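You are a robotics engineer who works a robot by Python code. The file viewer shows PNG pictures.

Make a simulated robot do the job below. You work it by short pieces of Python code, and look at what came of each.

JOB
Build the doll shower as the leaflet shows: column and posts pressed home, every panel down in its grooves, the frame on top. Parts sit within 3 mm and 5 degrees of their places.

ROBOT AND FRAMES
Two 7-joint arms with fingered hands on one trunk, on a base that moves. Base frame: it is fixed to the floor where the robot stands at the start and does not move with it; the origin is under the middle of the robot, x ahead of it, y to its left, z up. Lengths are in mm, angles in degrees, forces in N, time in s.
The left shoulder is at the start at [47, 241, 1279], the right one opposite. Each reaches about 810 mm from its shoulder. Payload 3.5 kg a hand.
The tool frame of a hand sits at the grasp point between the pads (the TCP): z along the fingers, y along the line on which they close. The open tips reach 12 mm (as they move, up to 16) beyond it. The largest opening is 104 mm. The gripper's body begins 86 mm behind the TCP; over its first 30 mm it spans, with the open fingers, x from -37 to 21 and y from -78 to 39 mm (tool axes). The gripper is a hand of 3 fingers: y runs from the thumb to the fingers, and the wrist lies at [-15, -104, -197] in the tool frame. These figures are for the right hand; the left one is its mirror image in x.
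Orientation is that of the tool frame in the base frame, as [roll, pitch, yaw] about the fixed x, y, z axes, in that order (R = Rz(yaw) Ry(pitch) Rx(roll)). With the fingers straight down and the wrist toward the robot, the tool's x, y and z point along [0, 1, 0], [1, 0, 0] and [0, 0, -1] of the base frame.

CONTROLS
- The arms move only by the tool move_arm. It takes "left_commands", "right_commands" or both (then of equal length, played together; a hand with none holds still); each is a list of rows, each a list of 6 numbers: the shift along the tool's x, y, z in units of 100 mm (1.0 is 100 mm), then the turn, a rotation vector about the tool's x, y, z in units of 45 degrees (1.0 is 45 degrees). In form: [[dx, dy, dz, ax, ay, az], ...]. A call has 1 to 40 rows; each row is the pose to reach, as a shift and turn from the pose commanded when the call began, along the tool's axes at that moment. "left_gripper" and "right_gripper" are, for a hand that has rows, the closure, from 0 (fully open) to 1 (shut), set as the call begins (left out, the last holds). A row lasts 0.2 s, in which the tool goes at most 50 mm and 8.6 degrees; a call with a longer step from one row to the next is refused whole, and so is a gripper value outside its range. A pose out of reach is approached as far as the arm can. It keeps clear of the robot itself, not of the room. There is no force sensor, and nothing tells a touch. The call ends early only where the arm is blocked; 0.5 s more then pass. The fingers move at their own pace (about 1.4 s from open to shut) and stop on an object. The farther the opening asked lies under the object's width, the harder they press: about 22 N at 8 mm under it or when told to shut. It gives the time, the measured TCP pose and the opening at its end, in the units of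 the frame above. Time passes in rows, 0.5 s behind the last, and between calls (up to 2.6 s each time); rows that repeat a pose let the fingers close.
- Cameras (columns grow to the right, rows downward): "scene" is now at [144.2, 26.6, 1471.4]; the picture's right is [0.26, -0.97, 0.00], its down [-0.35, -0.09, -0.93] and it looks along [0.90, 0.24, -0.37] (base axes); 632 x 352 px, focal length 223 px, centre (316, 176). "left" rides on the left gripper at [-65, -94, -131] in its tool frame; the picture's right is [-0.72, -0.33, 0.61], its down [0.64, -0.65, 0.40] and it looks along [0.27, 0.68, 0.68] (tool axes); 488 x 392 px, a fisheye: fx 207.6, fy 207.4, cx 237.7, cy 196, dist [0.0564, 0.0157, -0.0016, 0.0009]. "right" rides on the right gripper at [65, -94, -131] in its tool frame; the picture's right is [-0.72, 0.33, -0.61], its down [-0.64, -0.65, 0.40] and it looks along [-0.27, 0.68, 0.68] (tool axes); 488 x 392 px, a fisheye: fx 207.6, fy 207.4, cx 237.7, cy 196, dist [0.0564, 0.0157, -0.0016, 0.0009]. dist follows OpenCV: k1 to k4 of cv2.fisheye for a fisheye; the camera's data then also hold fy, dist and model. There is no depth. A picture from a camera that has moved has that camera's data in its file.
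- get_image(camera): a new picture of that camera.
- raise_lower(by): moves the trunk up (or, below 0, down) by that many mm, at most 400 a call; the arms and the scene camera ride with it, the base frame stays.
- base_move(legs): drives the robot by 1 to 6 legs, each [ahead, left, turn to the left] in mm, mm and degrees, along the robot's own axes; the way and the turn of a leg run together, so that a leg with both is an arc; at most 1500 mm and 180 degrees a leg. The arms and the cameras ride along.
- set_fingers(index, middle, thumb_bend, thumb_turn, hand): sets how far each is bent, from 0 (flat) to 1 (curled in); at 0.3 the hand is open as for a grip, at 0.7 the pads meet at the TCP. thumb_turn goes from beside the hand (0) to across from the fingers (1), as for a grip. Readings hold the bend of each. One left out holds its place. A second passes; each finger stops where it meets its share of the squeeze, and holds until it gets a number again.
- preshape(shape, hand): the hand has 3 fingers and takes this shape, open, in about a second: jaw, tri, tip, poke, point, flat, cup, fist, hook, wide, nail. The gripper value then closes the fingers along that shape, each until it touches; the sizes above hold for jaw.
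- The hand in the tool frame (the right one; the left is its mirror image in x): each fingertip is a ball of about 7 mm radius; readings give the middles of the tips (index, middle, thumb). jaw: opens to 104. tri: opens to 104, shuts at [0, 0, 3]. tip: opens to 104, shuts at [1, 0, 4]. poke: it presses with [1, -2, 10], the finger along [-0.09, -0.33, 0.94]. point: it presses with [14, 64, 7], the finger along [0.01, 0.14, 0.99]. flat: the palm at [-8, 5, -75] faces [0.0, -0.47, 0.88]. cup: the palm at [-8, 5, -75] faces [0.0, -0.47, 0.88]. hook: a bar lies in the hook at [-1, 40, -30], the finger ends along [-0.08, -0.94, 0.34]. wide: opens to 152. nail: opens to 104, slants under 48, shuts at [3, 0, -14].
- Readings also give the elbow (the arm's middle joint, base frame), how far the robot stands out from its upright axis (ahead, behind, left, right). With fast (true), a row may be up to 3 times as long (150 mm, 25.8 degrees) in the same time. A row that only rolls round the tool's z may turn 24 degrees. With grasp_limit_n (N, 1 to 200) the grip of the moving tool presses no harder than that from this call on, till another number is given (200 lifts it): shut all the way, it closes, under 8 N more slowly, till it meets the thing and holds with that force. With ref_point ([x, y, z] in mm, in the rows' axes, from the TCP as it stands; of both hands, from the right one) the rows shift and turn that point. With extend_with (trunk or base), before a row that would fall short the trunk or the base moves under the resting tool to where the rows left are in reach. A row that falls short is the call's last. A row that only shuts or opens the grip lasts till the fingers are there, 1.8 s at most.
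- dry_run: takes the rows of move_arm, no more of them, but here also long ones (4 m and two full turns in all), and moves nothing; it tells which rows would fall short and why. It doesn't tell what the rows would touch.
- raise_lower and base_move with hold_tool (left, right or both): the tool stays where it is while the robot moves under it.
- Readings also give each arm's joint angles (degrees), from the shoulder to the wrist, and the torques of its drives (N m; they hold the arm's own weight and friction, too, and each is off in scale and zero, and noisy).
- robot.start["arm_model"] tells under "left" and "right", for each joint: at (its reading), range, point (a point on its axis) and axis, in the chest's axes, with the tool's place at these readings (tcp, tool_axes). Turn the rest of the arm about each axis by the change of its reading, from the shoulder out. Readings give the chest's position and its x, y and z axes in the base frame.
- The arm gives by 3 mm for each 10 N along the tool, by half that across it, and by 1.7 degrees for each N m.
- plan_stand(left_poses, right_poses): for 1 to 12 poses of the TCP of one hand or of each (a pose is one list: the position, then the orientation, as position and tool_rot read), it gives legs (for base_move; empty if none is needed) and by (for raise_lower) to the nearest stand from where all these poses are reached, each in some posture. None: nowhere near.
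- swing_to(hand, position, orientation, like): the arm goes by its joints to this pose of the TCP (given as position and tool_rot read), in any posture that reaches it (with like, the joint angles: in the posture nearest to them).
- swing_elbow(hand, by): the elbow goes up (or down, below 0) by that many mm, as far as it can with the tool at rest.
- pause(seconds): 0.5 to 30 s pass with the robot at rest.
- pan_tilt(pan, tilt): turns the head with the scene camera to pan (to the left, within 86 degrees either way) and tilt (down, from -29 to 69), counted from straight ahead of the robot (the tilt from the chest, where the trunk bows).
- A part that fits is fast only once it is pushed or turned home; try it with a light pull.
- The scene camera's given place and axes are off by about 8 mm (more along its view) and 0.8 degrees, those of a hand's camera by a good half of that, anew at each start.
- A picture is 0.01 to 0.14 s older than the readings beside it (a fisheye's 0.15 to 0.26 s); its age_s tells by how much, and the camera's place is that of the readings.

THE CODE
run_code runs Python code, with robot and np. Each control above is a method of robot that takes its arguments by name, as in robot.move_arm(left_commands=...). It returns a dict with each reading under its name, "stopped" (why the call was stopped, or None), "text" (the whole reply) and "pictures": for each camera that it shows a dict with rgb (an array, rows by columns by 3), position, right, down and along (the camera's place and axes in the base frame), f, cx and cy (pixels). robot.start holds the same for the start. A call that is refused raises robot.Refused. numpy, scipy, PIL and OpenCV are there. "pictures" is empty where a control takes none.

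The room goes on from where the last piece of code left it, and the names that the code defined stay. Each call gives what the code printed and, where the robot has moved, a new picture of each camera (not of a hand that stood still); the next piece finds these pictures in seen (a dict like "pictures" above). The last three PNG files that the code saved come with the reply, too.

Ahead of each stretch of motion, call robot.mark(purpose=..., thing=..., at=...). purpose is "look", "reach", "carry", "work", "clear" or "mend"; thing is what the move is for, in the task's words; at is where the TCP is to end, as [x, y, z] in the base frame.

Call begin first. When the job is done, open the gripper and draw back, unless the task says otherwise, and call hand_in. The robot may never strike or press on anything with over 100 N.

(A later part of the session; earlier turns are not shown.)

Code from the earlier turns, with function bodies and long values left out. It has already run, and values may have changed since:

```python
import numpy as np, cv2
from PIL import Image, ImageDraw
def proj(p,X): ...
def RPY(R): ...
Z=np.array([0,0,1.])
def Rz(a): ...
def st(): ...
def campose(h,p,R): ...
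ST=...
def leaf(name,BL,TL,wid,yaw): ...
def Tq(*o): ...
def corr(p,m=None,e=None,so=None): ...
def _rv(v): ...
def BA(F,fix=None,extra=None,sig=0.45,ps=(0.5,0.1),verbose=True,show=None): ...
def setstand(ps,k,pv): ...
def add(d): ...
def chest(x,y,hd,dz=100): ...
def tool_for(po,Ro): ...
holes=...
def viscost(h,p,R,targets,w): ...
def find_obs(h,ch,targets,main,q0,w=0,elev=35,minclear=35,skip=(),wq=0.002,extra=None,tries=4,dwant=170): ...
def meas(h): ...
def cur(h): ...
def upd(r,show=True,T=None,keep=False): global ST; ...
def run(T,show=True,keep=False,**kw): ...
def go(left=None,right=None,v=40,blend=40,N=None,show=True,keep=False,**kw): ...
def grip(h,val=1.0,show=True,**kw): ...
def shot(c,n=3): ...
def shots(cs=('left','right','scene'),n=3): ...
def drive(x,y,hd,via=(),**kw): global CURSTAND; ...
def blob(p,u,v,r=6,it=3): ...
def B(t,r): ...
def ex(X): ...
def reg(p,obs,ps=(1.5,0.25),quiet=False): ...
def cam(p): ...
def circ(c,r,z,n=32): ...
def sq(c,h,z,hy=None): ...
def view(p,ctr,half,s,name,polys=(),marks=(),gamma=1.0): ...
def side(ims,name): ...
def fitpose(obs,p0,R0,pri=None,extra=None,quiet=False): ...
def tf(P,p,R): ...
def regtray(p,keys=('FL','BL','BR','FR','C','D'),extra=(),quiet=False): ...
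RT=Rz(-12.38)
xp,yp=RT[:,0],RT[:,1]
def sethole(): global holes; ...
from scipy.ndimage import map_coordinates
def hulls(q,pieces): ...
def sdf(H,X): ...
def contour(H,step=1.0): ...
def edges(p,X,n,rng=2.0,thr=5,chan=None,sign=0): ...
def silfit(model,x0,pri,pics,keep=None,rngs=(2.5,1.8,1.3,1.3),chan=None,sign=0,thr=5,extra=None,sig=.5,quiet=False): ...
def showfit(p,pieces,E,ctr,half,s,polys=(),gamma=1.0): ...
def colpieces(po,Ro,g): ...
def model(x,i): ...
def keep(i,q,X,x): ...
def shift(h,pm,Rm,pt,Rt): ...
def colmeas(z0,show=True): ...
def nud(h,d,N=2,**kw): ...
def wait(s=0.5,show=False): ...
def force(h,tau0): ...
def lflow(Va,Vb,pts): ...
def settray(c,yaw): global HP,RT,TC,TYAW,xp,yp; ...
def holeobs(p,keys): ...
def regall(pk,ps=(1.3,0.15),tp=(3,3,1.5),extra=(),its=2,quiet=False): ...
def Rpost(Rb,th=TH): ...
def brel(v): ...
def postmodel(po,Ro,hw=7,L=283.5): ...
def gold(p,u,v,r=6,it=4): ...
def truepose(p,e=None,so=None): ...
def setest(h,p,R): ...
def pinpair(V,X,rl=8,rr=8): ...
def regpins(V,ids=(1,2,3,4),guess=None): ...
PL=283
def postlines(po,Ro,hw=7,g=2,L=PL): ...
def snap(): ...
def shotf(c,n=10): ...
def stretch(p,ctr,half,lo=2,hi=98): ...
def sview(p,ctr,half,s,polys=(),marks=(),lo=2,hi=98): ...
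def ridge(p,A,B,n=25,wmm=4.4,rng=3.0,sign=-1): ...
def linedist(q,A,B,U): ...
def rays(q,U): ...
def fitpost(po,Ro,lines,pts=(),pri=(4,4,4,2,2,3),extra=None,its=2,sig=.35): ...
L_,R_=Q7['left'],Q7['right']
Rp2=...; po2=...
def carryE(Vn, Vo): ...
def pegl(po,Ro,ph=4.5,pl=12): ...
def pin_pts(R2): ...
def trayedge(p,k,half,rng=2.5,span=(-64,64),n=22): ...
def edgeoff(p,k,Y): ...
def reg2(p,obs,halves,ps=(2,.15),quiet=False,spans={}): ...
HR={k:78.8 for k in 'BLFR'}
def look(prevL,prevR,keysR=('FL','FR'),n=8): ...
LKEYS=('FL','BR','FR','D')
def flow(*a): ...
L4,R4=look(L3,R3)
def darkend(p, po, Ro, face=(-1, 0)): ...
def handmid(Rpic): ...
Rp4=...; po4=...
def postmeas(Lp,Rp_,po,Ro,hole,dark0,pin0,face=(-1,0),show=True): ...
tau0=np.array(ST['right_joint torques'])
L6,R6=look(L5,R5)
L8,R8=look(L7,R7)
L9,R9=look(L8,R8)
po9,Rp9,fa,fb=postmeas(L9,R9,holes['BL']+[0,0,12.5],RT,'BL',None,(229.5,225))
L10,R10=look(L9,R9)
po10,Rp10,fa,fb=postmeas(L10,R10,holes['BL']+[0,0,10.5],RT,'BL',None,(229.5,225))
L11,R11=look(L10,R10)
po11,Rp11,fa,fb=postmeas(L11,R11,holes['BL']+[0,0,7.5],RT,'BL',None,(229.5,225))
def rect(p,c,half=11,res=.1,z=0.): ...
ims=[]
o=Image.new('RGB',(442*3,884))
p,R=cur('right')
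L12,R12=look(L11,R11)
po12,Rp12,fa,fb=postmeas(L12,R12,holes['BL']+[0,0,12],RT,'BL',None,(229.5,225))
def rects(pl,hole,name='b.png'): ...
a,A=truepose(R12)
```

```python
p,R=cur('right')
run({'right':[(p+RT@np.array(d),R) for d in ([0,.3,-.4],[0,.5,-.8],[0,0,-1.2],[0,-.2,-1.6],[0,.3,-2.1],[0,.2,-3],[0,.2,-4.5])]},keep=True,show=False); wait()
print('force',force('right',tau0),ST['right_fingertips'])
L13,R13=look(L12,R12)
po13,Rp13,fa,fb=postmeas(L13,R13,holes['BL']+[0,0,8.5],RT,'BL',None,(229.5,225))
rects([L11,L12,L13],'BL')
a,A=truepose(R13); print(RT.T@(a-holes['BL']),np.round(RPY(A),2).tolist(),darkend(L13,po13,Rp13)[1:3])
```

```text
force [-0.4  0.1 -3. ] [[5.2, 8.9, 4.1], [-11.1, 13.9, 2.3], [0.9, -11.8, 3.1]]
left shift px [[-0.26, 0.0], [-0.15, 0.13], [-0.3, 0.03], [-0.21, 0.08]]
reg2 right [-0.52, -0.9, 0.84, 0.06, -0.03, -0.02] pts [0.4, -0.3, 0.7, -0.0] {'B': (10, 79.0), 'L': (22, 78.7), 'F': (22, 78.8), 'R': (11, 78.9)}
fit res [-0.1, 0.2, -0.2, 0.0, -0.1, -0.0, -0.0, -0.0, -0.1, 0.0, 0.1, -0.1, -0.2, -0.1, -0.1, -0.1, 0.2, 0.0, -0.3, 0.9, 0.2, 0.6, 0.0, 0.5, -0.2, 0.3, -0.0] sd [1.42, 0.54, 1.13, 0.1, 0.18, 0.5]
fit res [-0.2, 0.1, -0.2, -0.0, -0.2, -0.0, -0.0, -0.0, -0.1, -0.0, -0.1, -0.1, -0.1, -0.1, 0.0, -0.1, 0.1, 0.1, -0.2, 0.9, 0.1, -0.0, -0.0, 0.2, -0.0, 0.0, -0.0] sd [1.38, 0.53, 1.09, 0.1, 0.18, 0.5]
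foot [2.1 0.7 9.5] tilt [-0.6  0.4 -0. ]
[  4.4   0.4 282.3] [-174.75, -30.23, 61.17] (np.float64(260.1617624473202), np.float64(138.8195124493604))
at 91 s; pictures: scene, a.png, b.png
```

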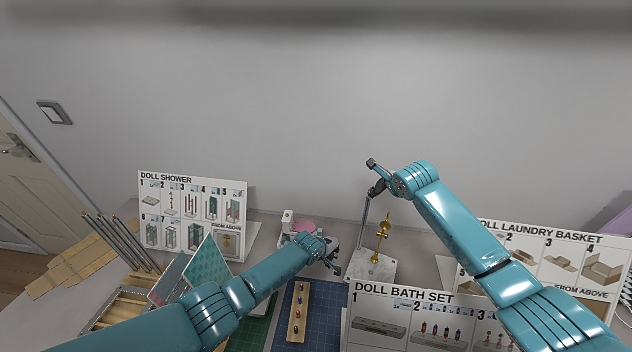

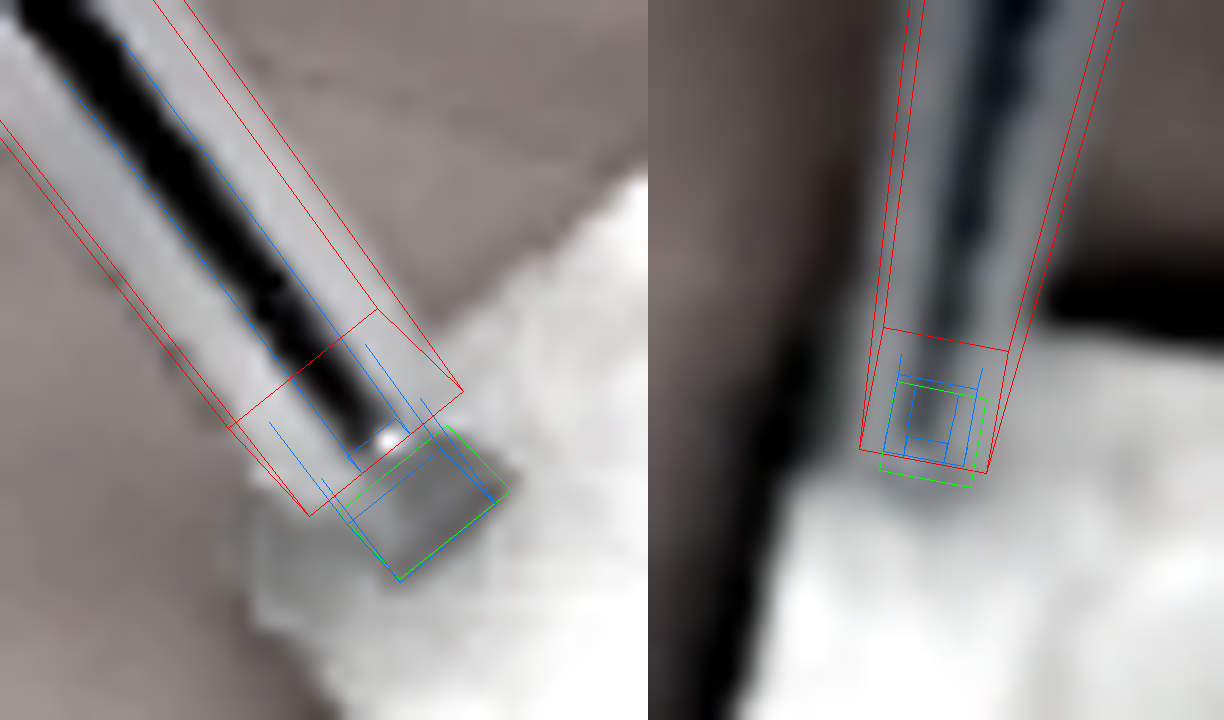

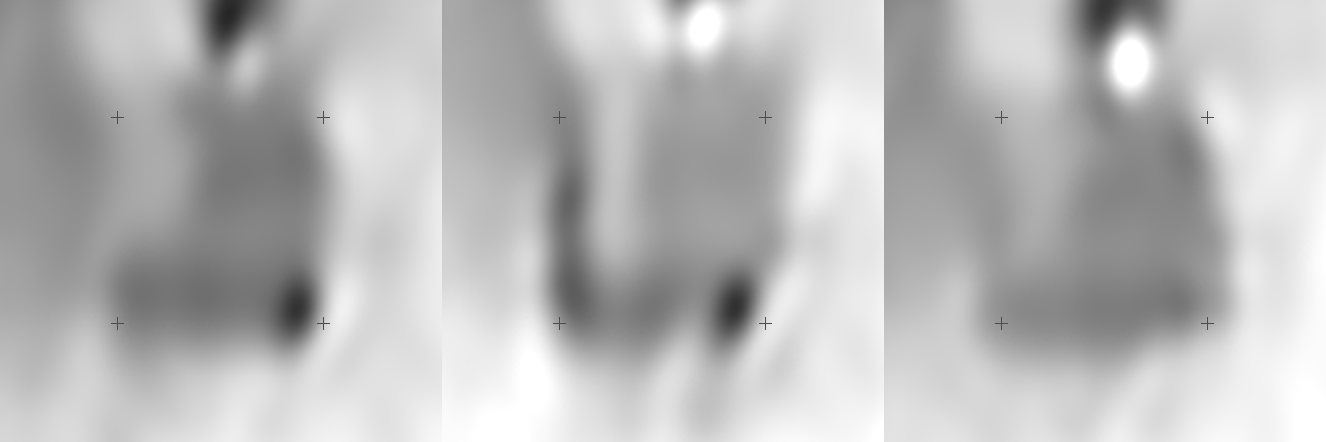

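```python
def xprof(p,po,Ro,z0=20,z1=140):
    q=cam(p); I=p.get('f32',p['rgb']).astype(float).mean(-1); s=np.arange(-13,13.01,.1); out=[]
    for z in np.arange(z0,z1,1.):
        X=po+Ro@[0,0,z]; d=X-q['position']; lat=np.cross(Ro[:,2],d); lat/=np.linalg.norm(lat); U=proj(q,X+s[:,None]*lat); out.append(map_coordinates(I,[U[:,1],U[:,0]],order=3))
    return s,np.mean(out,0)
import matplotlib; matplotlib.use('Agg'); import matplotlib.pyplot as plt
plt.figure(figsize=(12,6))
for nm,p_,a,b in (('L_',L_,po2,Rp2),('L4',L4,po4,Rp4),('L9',L9,po9,Rp9),('L12',L12,po12,Rp12),('L13',L13,po13,Rp13)):
    s,v=xprof(p_,a,b,50,140); plt.plot(s,v/v[:10].mean(),label=nm)
plt.legend(); plt.grid(); plt.xticks(range(-13,14)); plt.savefig('a.png',dpi=100)
def recttop(p,c,Ro,half=12,res=.05):
    s=np.arange(-half,half+1e-6,res); Yg,Xg=np.meshgrid(-s,-s); P=c+np.stack([Xg,Yg,0*Xg],-1)@Ro.T; U=proj(cam(p),P); I=p.get('f32',p['rgb']).astype(float)
    A=np.stack([map_coordinates(I[...,k],[U[...,1],U[...,0]],order=3) for k in range(3)],-1); im=Image.fromarray(np.clip(A*1.4,0,255).astype(np.uint8)); d=ImageDraw.Draw(im)
    for t in (-7,7): d.line([0,(half+t)/res,im.width,(half+t)/res],fill=(255,0,0)); d.line([(half+t)/res,0,(half+t)/res,im.height],fill=(255,0,0))
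    return im
side([recttop(p_,a+b@[0,0,PL],RT) for p_,a,b in ((R_,po2,Rp2),(R9,po9,Rp9),(R13,po13,Rp13))],'b.png')
```

```text
Traceback (most recent call last):
  File "code89", line 7, in <module>
    import matplotlib; matplotlib.use('Agg'); import matplotlib.pyplot as plt
    ^^^^^^^^^^^^^^^^^
ModuleNotFoundError: No module named 'matplotlib'
at 91 s; pictures: none, as the robot has not moved
```

```python
def plot(curves,name,size=(1200,500)):
    im=Image.new('RGB',size,'white'); d=ImageDraw.Draw(im); xs=np.concatenate([c[1] for c in curves]); ys=np.concatenate([c[2] for c in curves]); x0,x1,y0,y1=xs.min(),xs.max(),ys.min(),ys.max()
    f=lambda x,y:((x-x0)/(x1-x0)*(size[0]-40)+20,(y1-y)/(y1-y0)*(size[1]-50)+20)
    for t in range(int(np.ceil(x0)),int(x1)+1): d.line([f(t,y0),f(t,y1)],fill=(220,220,220)); d.text((f(t,y0)[0]-4,size[1]-22),str(t),fill=(0,0,0))
    for k,(nm,x,y) in enumerate(curves):
        col=[(255,0,0),(0,160,0),(0,0,255),(200,0,200),(0,0,0),(230,150,0)][k%6]; d.line([f(a,b) for a,b in zip(x,y)],fill=col); d.text((30+60*k,4),nm,fill=col)
    im.save(name)
cs=[]
for nm,p_,a,b in (('L_',L_,po2,Rp2),('L4',L4,po4,Rp4),('L9',L9,po9,Rp9),('L12',L12,po12,Rp12),('L13',L13,po13,Rp13)):
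    s,v=xprof(p_,a,b,50,140); cs.append((nm,s,v/v[:10].mean()))
plot(cs,'a.png')
def recttop(p,c,Ro,half=12,res=.05):
    s=np.arange(-half,half+1e-6,res); Yg,Xg=np.meshgrid(-s,-s); P=c+np.stack([Xg,Yg,0*Xg],-1)@Ro.T; U=proj(cam(p),P); I=p.get('f32',p['rgb']).astype(float)
    A=np.stack([map_coordinates(I[...,k],[U[...,1],U[...,0]],order=3) for k in range(3)],-1); im=Image.fromarray(np.clip(A*1.4,0,255).astype(np.uint8)); d=ImageDraw.Draw(im)
    for t in (-7,7): d.line([0,(half+t)/res,im.width,(half+t)/res],fill=(255,0,0)); d.line([(half+t)/res,0,(half+t)/res,im.height],fill=(255,0,0))
    return im
side([recttop(p_,a+b@[0,0,PL],RT) for p_,a,b in ((R_,po2,Rp2),(R9,po9,Rp9),(R13,po13,Rp13))],'b.png')
```

```text
at 91 s; pictures: a.png, b.png
```

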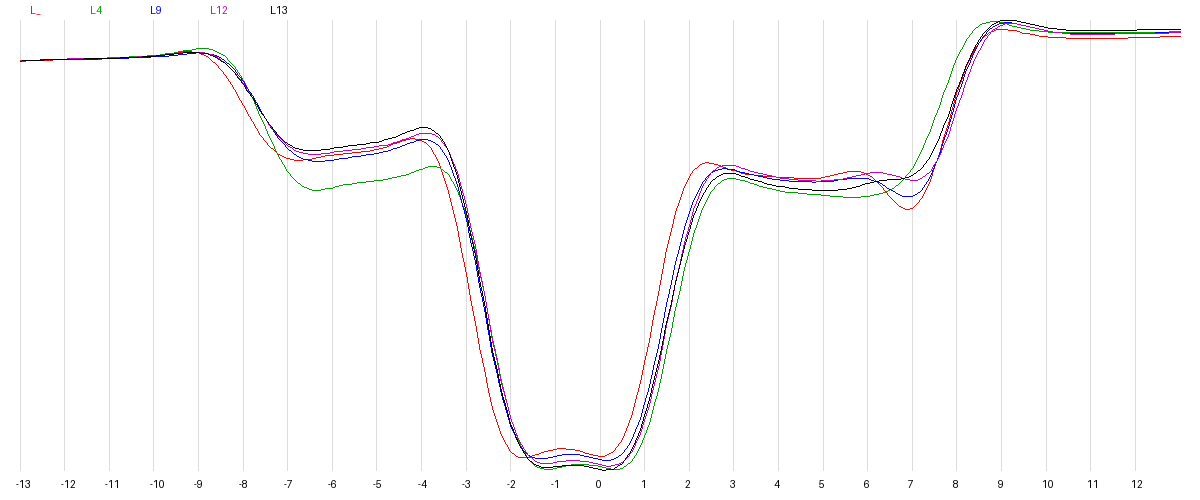

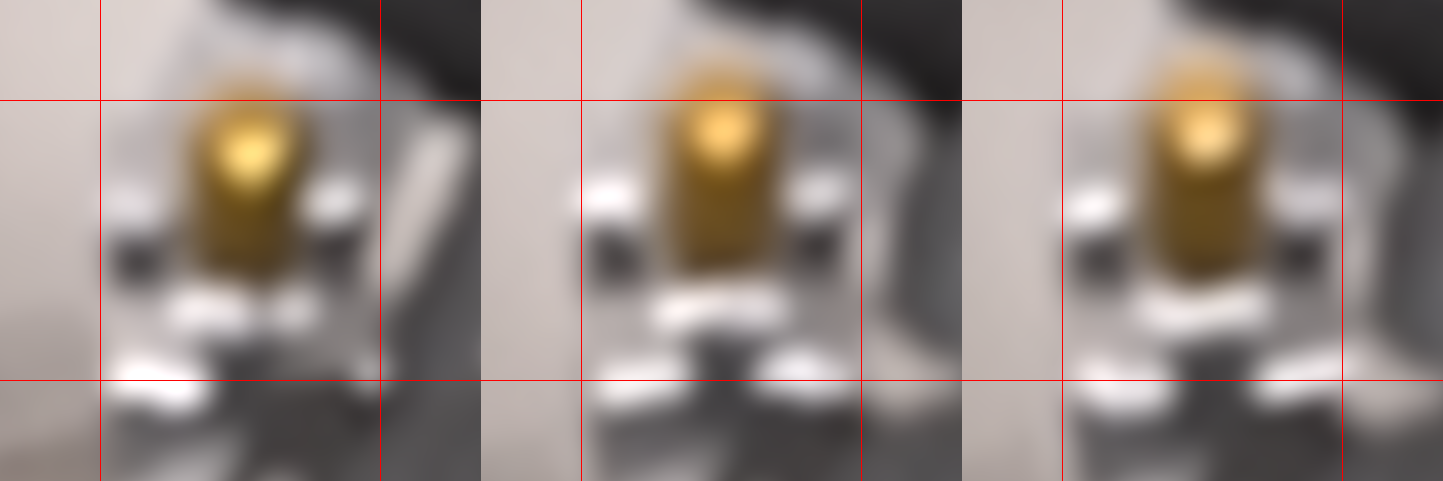

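```python
import os, inspect, time
st(); print(force('right',tau0)); print({k:ST[k] for k in ST if 'finger' in k or 'bend' in k})
Vn={c:shotf(c,8) for c in ('left','right','scene')}
side([Image.fromarray(Vn[c]['rgb']).resize((Vn[c]['rgb'].shape[1]*2,Vn[c]['rgb'].shape[0]*2),Image.BICUBIC) for c in ('left','right')],'a.png')
Image.fromarray(Vn['scene']['rgb']).resize((1264,704),Image.BICUBIC).save('c.png')
fa,a=sview(L13,holes['BL']+[0,0,8],(20,20),18,lo=2); fb,b=sview(R13,holes['BL']+[0,0,20],(20,20),18); side([a,b],'b.png')
print(LKEYS, HR, po13, RPY(RT.T@Rp13))
```

```text
t 91.0 base [461.0, 48.5, -0.5] chest [472.5, 47.7, 1380.3] trunk [-475.0, 279.0]
  left [994.9, 94.5, 838.3] [-178.8, 5.7, 75.2] w 8.3 q [34.1, 1.1, -40.3, 47.8, 15.3, -38.5, 20.4] el [676.7, 272.1, 1136.0]
  right [1097.5, -2.1, 1080.5] [-174.7, -30.2, 61.1] w 6.8 q [51.8, 7.2, -42.8, 69.7, 17.5, -66.6, 76.1] el [734.4, -216.2, 1204.5]
[-0.4  0.1 -3. ]
{'left_bend': [0.66, 0.66, 0.67, 1.0], 'left_fingertips': [[-5.8, 12.1, 4.1], [11.3, 11.7, 3.7], [0.1, -12.9, 3.1]], 'right_bend': [0.67, 0.66, 0.67, 1.0], 'right_fingertips': [[5.2, 8.9, 4.1], [-11.1, 13.9, 2.3], [0.9, -11.8, 3.1]]}
('FL', 'BR', 'FR', 'D') {'B': 78.8, 'L': 78.8, 'F': 78.8, 'R': 78.8} [1096.7   -0.8  807.6] [-0.6  0.4 -0. ]
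at 91 s; pictures: a.png, c.png, b.png
```

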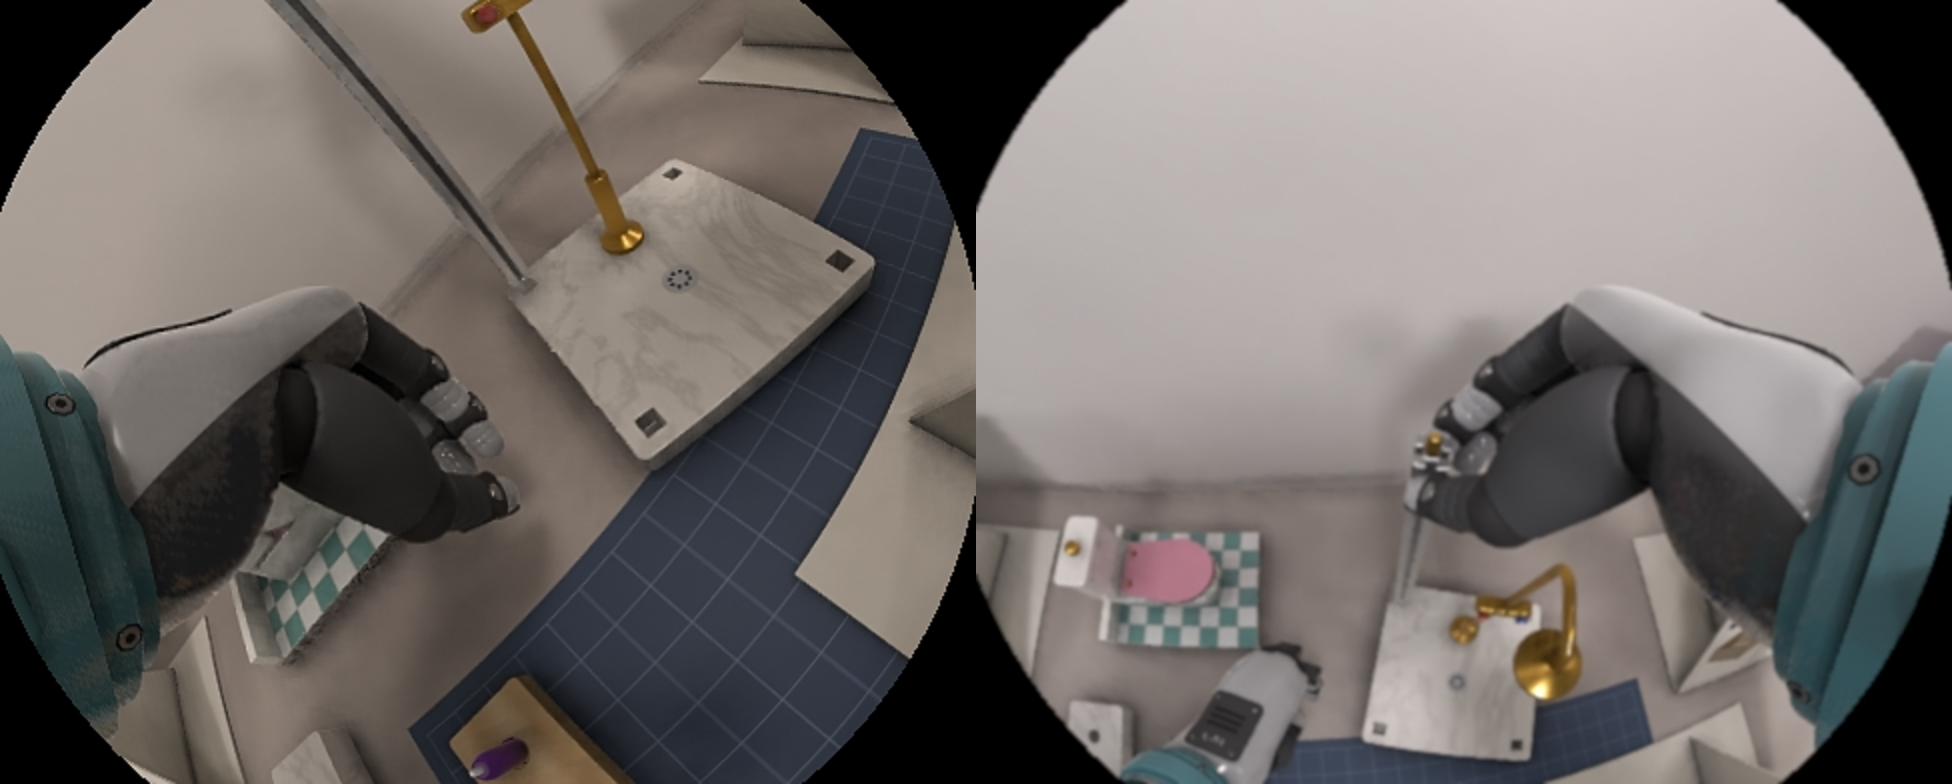

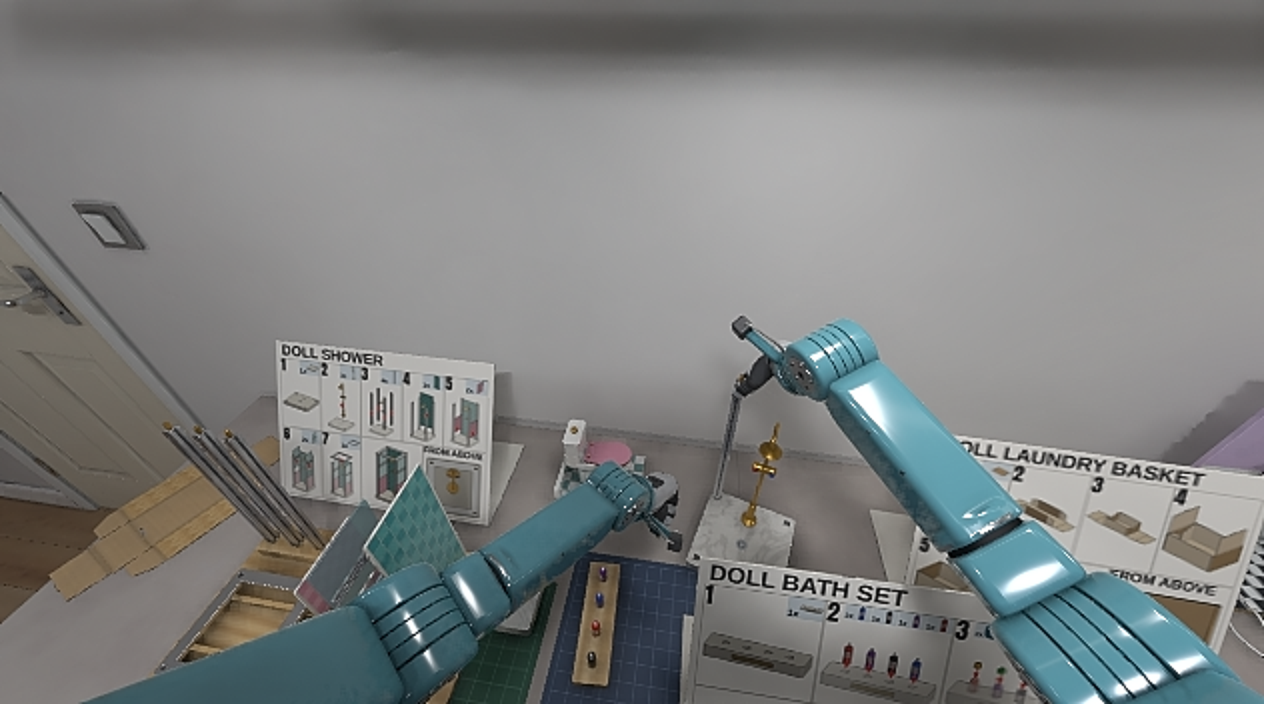

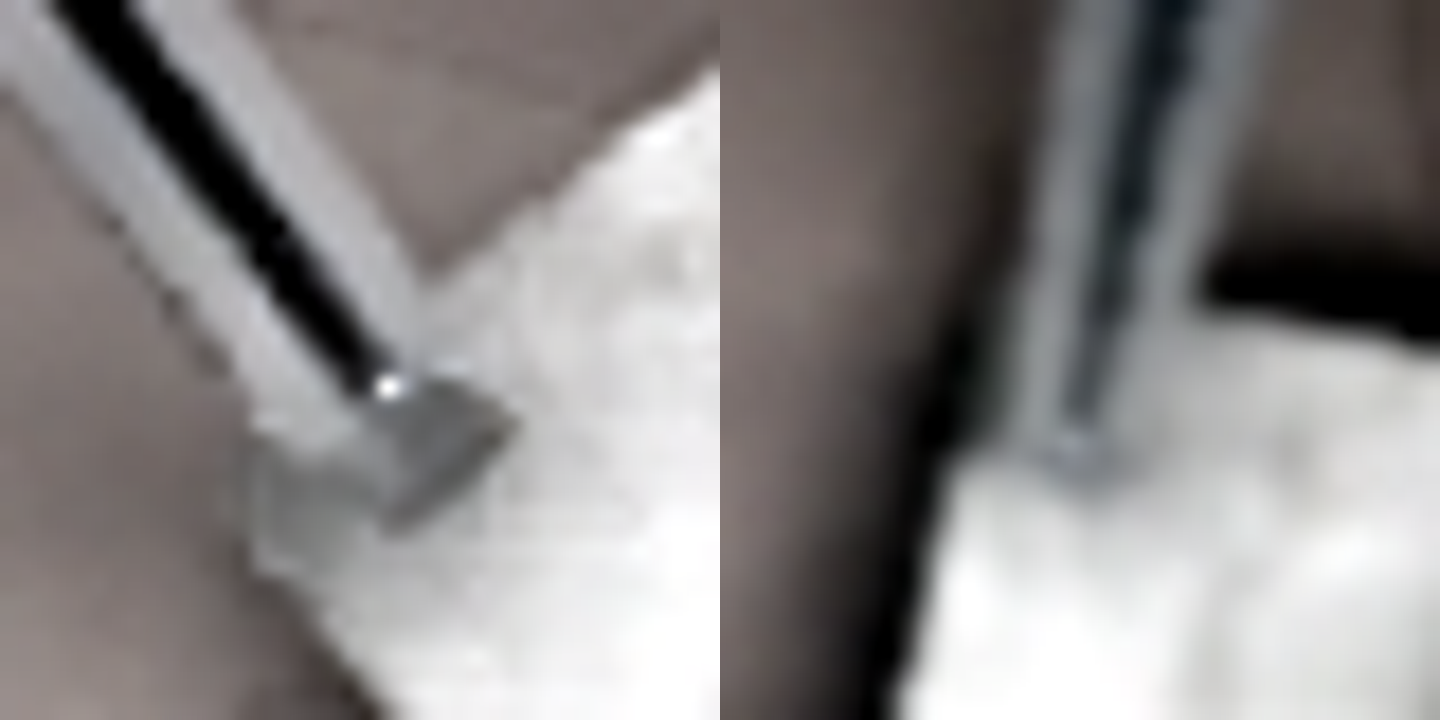

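```python
p,R=cur('right')
robot.mark(purpose='work',thing='post',at=(p-[0,0,7]).tolist())
nud('right',[0,0,-7],N=4,show=False)
wait()
print(meas('right')[0],cur('right')[0],force('right',tau0))
L14,R14=look(L13,R13)
print(darkend(L14,po13,Rp13)[1:3], gold(R14,229.5,225,8)[1:3], gold(R13,229.5,225,8)[1:3])
fa,a=sview(L14,holes['BL']+[0,0,8],(20,20),18,lo=2); fb,b=sview(R14,holes['BL']+[0,0,20],(20,20),18); side([a,b],'b.png')
```

```text
[1097.1   -1.4 1080. ] [1098.8   -4.2 1069.4] [-2.5 -0.7 -9.2]
left shift px [[-0.27, -0.15], [-0.25, 0.1], [-0.36, -0.02], [-0.26, 0.0]]
reg2 right [-1.19, -1.18, 0.42, 0.05, 0.02, 0.09] pts [0.4, -0.9, 0.2, 0.5] {'B': (10, 78.9), 'L': (22, 78.8), 'F': (22, 78.8), 'R': (11, 79.0)}
(np.float64(260.40263232744735), np.float64(139.7200488306265)) (np.float64(228.0458977223239), np.float64(219.91240791086943)) (np.float64(228.53328734624944), np.float64(221.4896768525901))
at 93 s; pictures: scene, b.png
```

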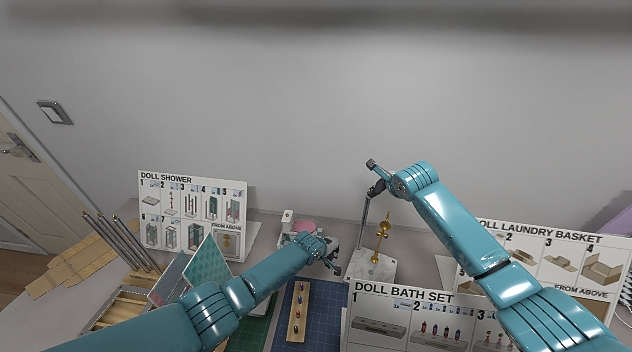

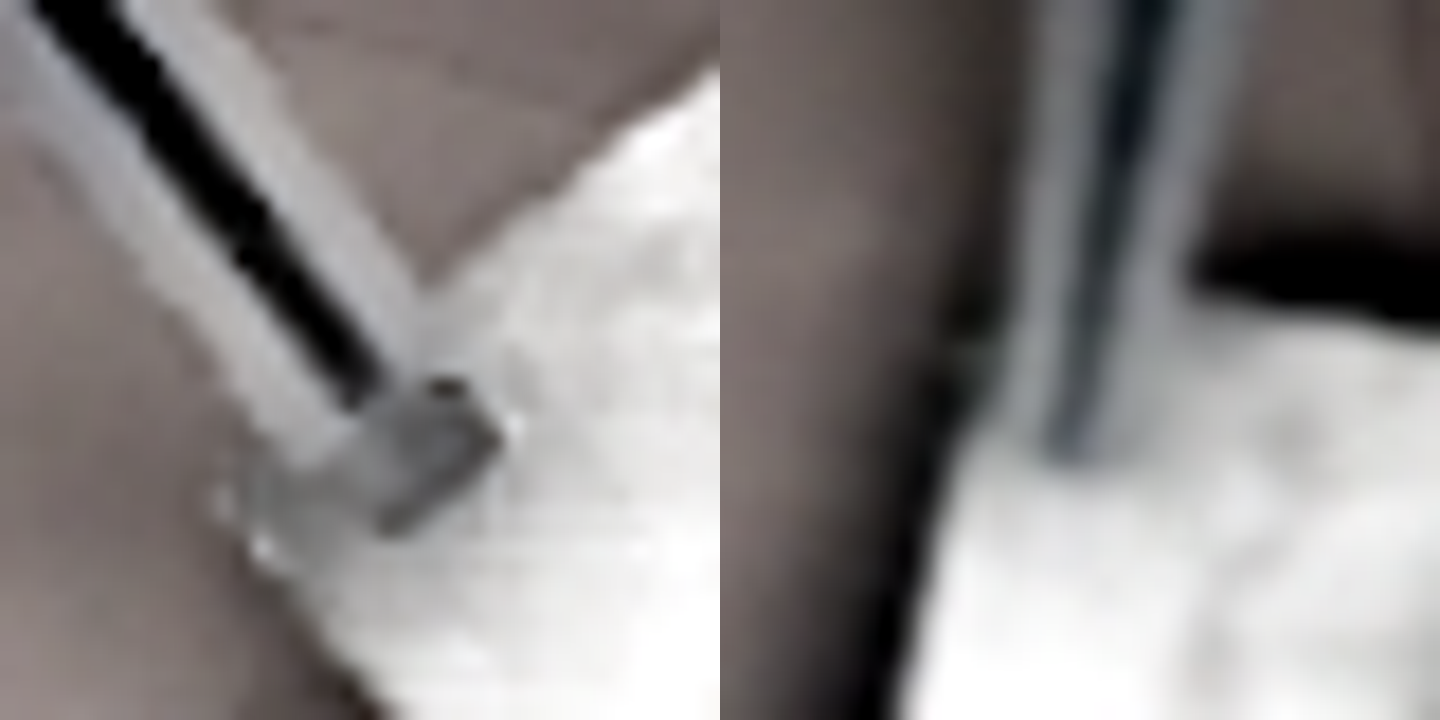

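```python
def rect2(p,c,half=12,res=.05,z=0.,lo=None,hi=None):
    q=cam(p); g=np.arange(-half,half,res); A_,B_=np.meshgrid(-g,-g,indexing='ij')
    P=c+A_[...,None]*xp+B_[...,None]*yp+z*Z; U=proj(q,P); I=p.get('f32',p['rgb']).astype(float).mean(-1)
    G=map_coordinates(I,[U[...,1],U[...,0]],order=3); return G,g
def rimg(G,g,lo,hi,box_=5.15):
    im=Image.fromarray(np.clip((G-lo)/(hi-lo)*255,0,255).astype(np.uint8)).convert('RGB'); d=ImageDraw.Draw(im); k=1/(g[1]-g[0]); c=-g[0]*k
    d.rectangle([c-box_*k,c-box_*k,c+box_*k,c+box_*k],outline=(255,0,0)); return im
ims=[]
for nm in ['L2','L3','L4','L5','L6','L7','L8','L9','L10','L11','L12','L13','L14']:
    p=globals()[nm]; G,g=rect2(p,holes['BL'],14,.075); w=np.percentile(G,97); im=rimg(G,g,.3*w,w*1.02); ImageDraw.Draw(im).text((5,5),nm,fill=(0,255,0)); ims.append(im)
Wd=ims[0].width; o=Image.new('RGB',(Wd*5,Wd*3))
for i,im in enumerate(ims): o.paste(im,((i%5)*Wd,(i//5)*Wd))
o.save('a.png')
```

```text
at 93 s; pictures: a.png
```

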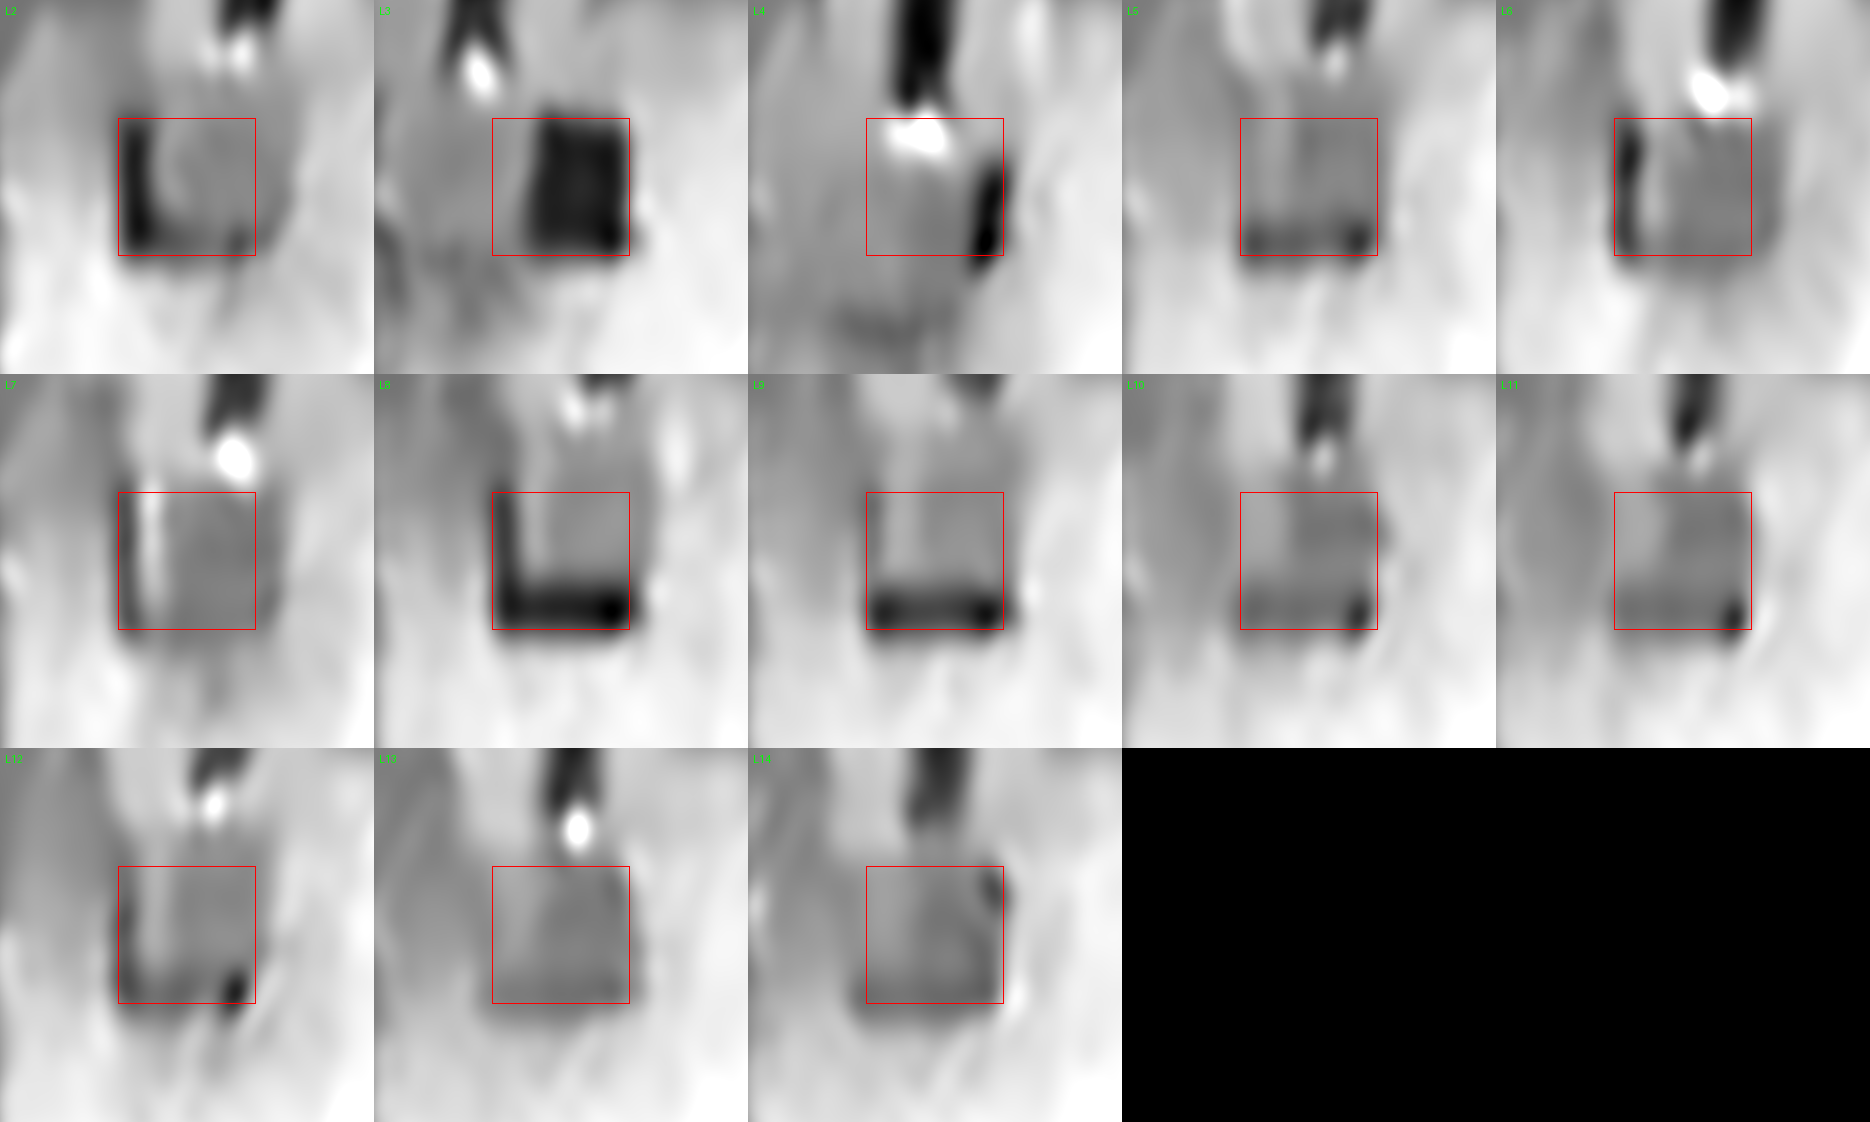

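```python
def strip(p,po,Ro,z0,z1,half=14,res=.05,dz=.5):
    q=cam(p); I=p.get('f32',p['rgb']).astype(float); s=np.arange(-half,half,res); zz=np.arange(z1,z0,-dz); out=[]
    for z in zz:
        X=po+Ro[:,2]*z; d=X-q['position']; n=np.cross(d,Ro[:,2]); n/=np.linalg.norm(n)
        U=proj(q,X+s[:,None]*n); out.append(np.stack([map_coordinates(I[...,c],[U[:,1],U[:,0]],order=3,mode='nearest') for c in range(3)],-1))
    return np.array(out),s
po14,Rp14,_,_=postmeas(L14,R14,po13,Rp13,'BL',None,(228,220))
ims=[];cv=[]
for p,po,Ro in ((L9,po9,Rp9),(L10,po10,Rp10),(L13,po13,Rp13),(L14,po14,Rp14)):
    S_,s=strip(p,po,Ro,-14,160,res=.08,dz=.2); lo,hi=np.percentile(S_,[1,99]); ims.append(Image.fromarray(np.clip((S_-lo)/(hi-lo)*255,0,255).astype(np.uint8)))
    cv.append(S_[int(10/.2):int(110/.2)].mean((0,2)))
side(ims,'a.png')
import matplotlib
```

```text
fit res [-0.6, 0.3, -0.5, 0.2, -0.1, -0.1, -0.1, -0.3, -0.1, -0.1, -0.2, -0.3, -0.3, -0.2, -0.1, -0.1, -0.1, -0.1, -1.6, 1.7, -0.0, -0.6, 0.3, 0.4, 0.0, 0.4, -0.1] sd [1.48, 0.56, 1.18, 0.1, 0.18, 0.5]
fit res [-0.5, 0.4, -0.5, 0.1, -0.0, -0.1, -0.0, -0.3, -0.0, -0.1, -0.2, -0.2, -0.3, -0.1, -0.1, -0.1, -0.1, -0.1, -1.3, 1.7, -0.2, -0.2, 0.1, 0.5, 0.0, 0.0, -0.1] sd [1.45, 0.55, 1.16, 0.1, 0.18, 0.5]
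foot [-1.6  1.4 10.9] tilt [-0.8  1.2 -0.1]
Traceback (most recent call last):
  File "code100", line 13, in <module>
    import matplotlib
ModuleNotFoundError: No module named 'matplotlib'
at 93 s; pictures: b.png, a.png
```

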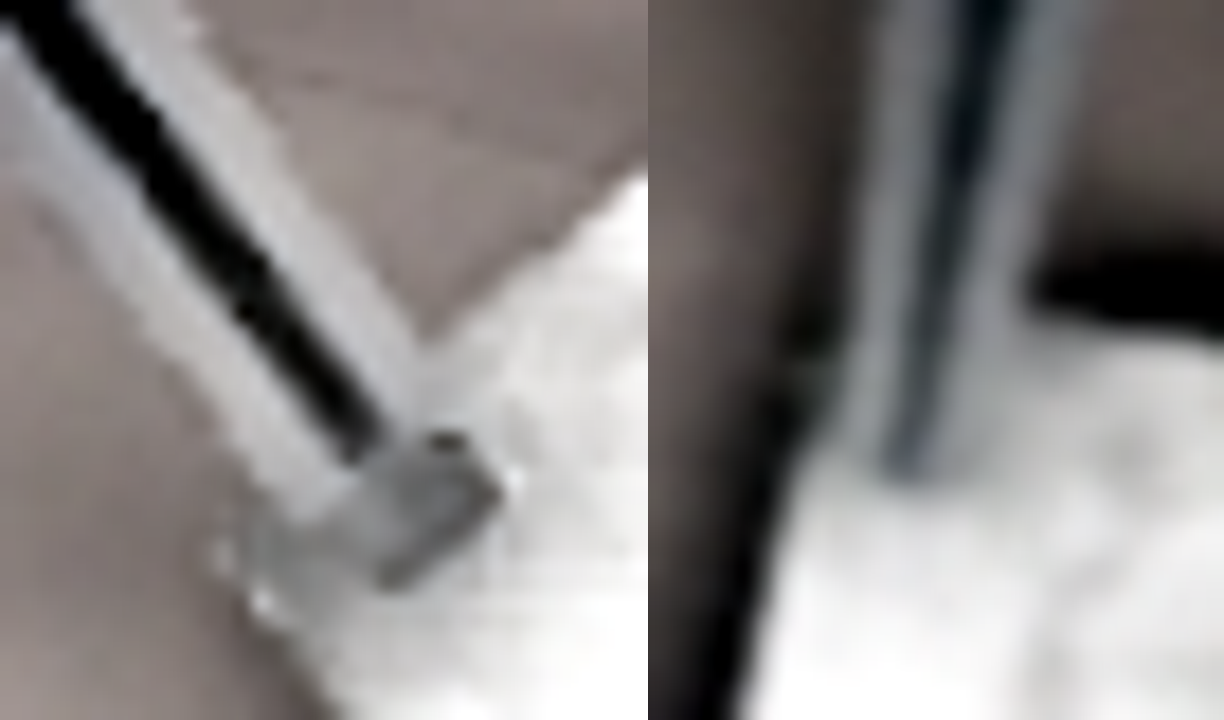

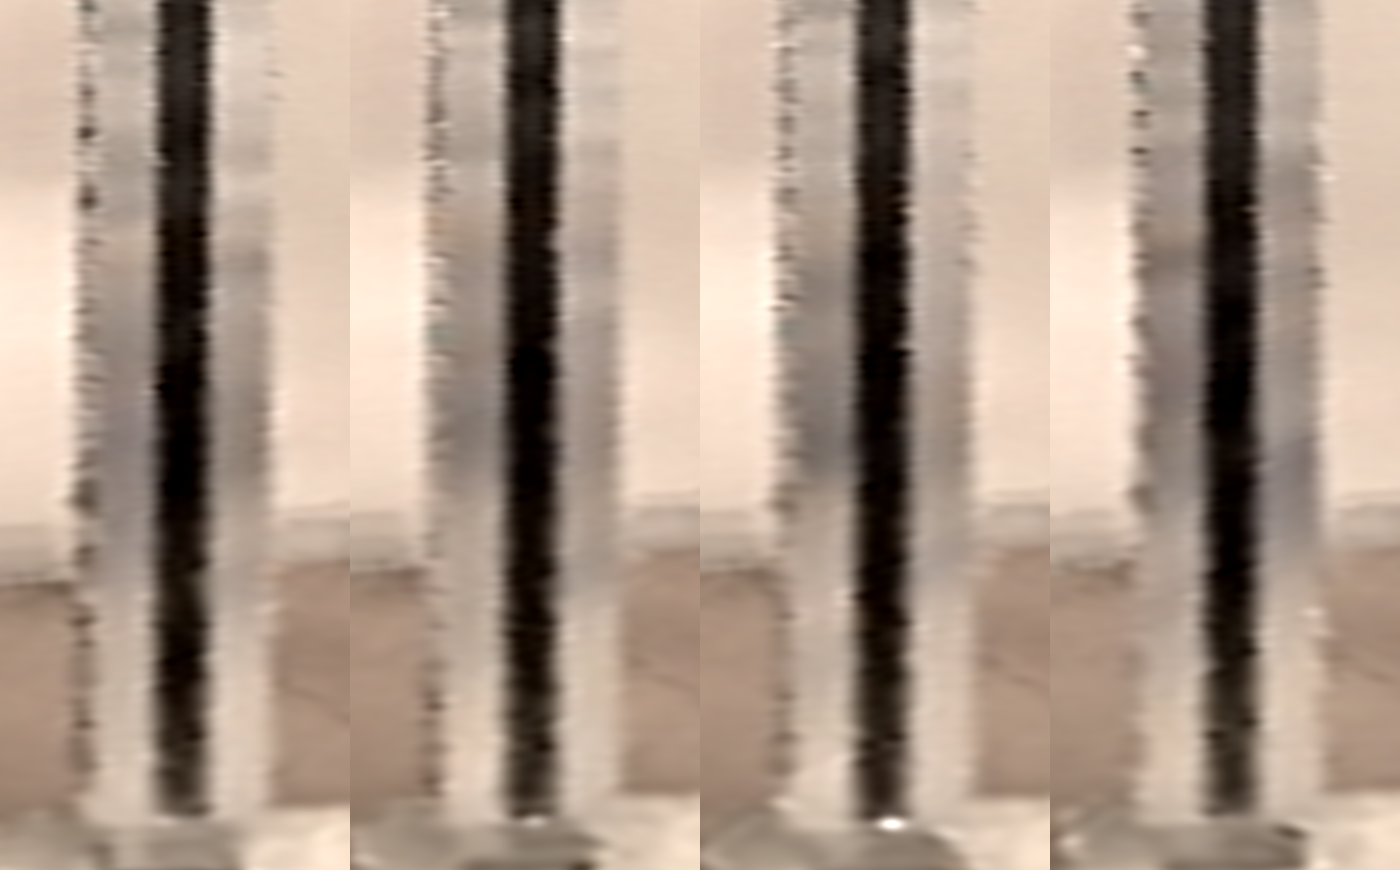

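```python
p,R=cur('right'); tgt=p+RT@np.array([-2,-3,-7.])
robot.mark(purpose='work',thing='post',at=tgt.tolist())
go(right=[(tgt,Rz(3.5)@R)],N=6,keep=True,show=False)
wait()
print(meas('right')[0],cur('right')[0],force('right',tau0))
L15,R15=look(L14,R14)
print(gold(R15,228,220,8)[1:3])
fa,a=sview(L15,holes['BL']+[0,0,8],(20,20),18,lo=2); fb,b=sview(R15,holes['BL']+[0,0,20],(20,20),18); side([a,b],'b.png')
ims=[]
for p in (L13,L14,L15):
    G,g=rect2(p,holes['BL'],14,.06); w=np.percentile(G,97); ims.append(rimg(G,g,.3*w,w*1.02))
side(ims,'a.png')
```

```text
[1095.9   -4.  1076.2] [1096.1   -6.7 1062.4] [ -1.8  -0.2 -16.1]
left shift px [[-0.21, -0.04], [-0.18, 0.28], [-0.4, 0.1], [-0.21, 0.17]]
reg2 right [-0.19, -0.47, 2.25, 0.06, -0.04, -0.01] pts [1.7, -0.5, 0.4, 0.3] {'B': (11, 78.8), 'L': (22, 78.8), 'F': (22, 78.8), 'R': (17, 78.8)}
(np.float64(227.50523915922506), np.float64(217.74544382640735))
at 95 s; pictures: scene, right, b.png, a.png
```

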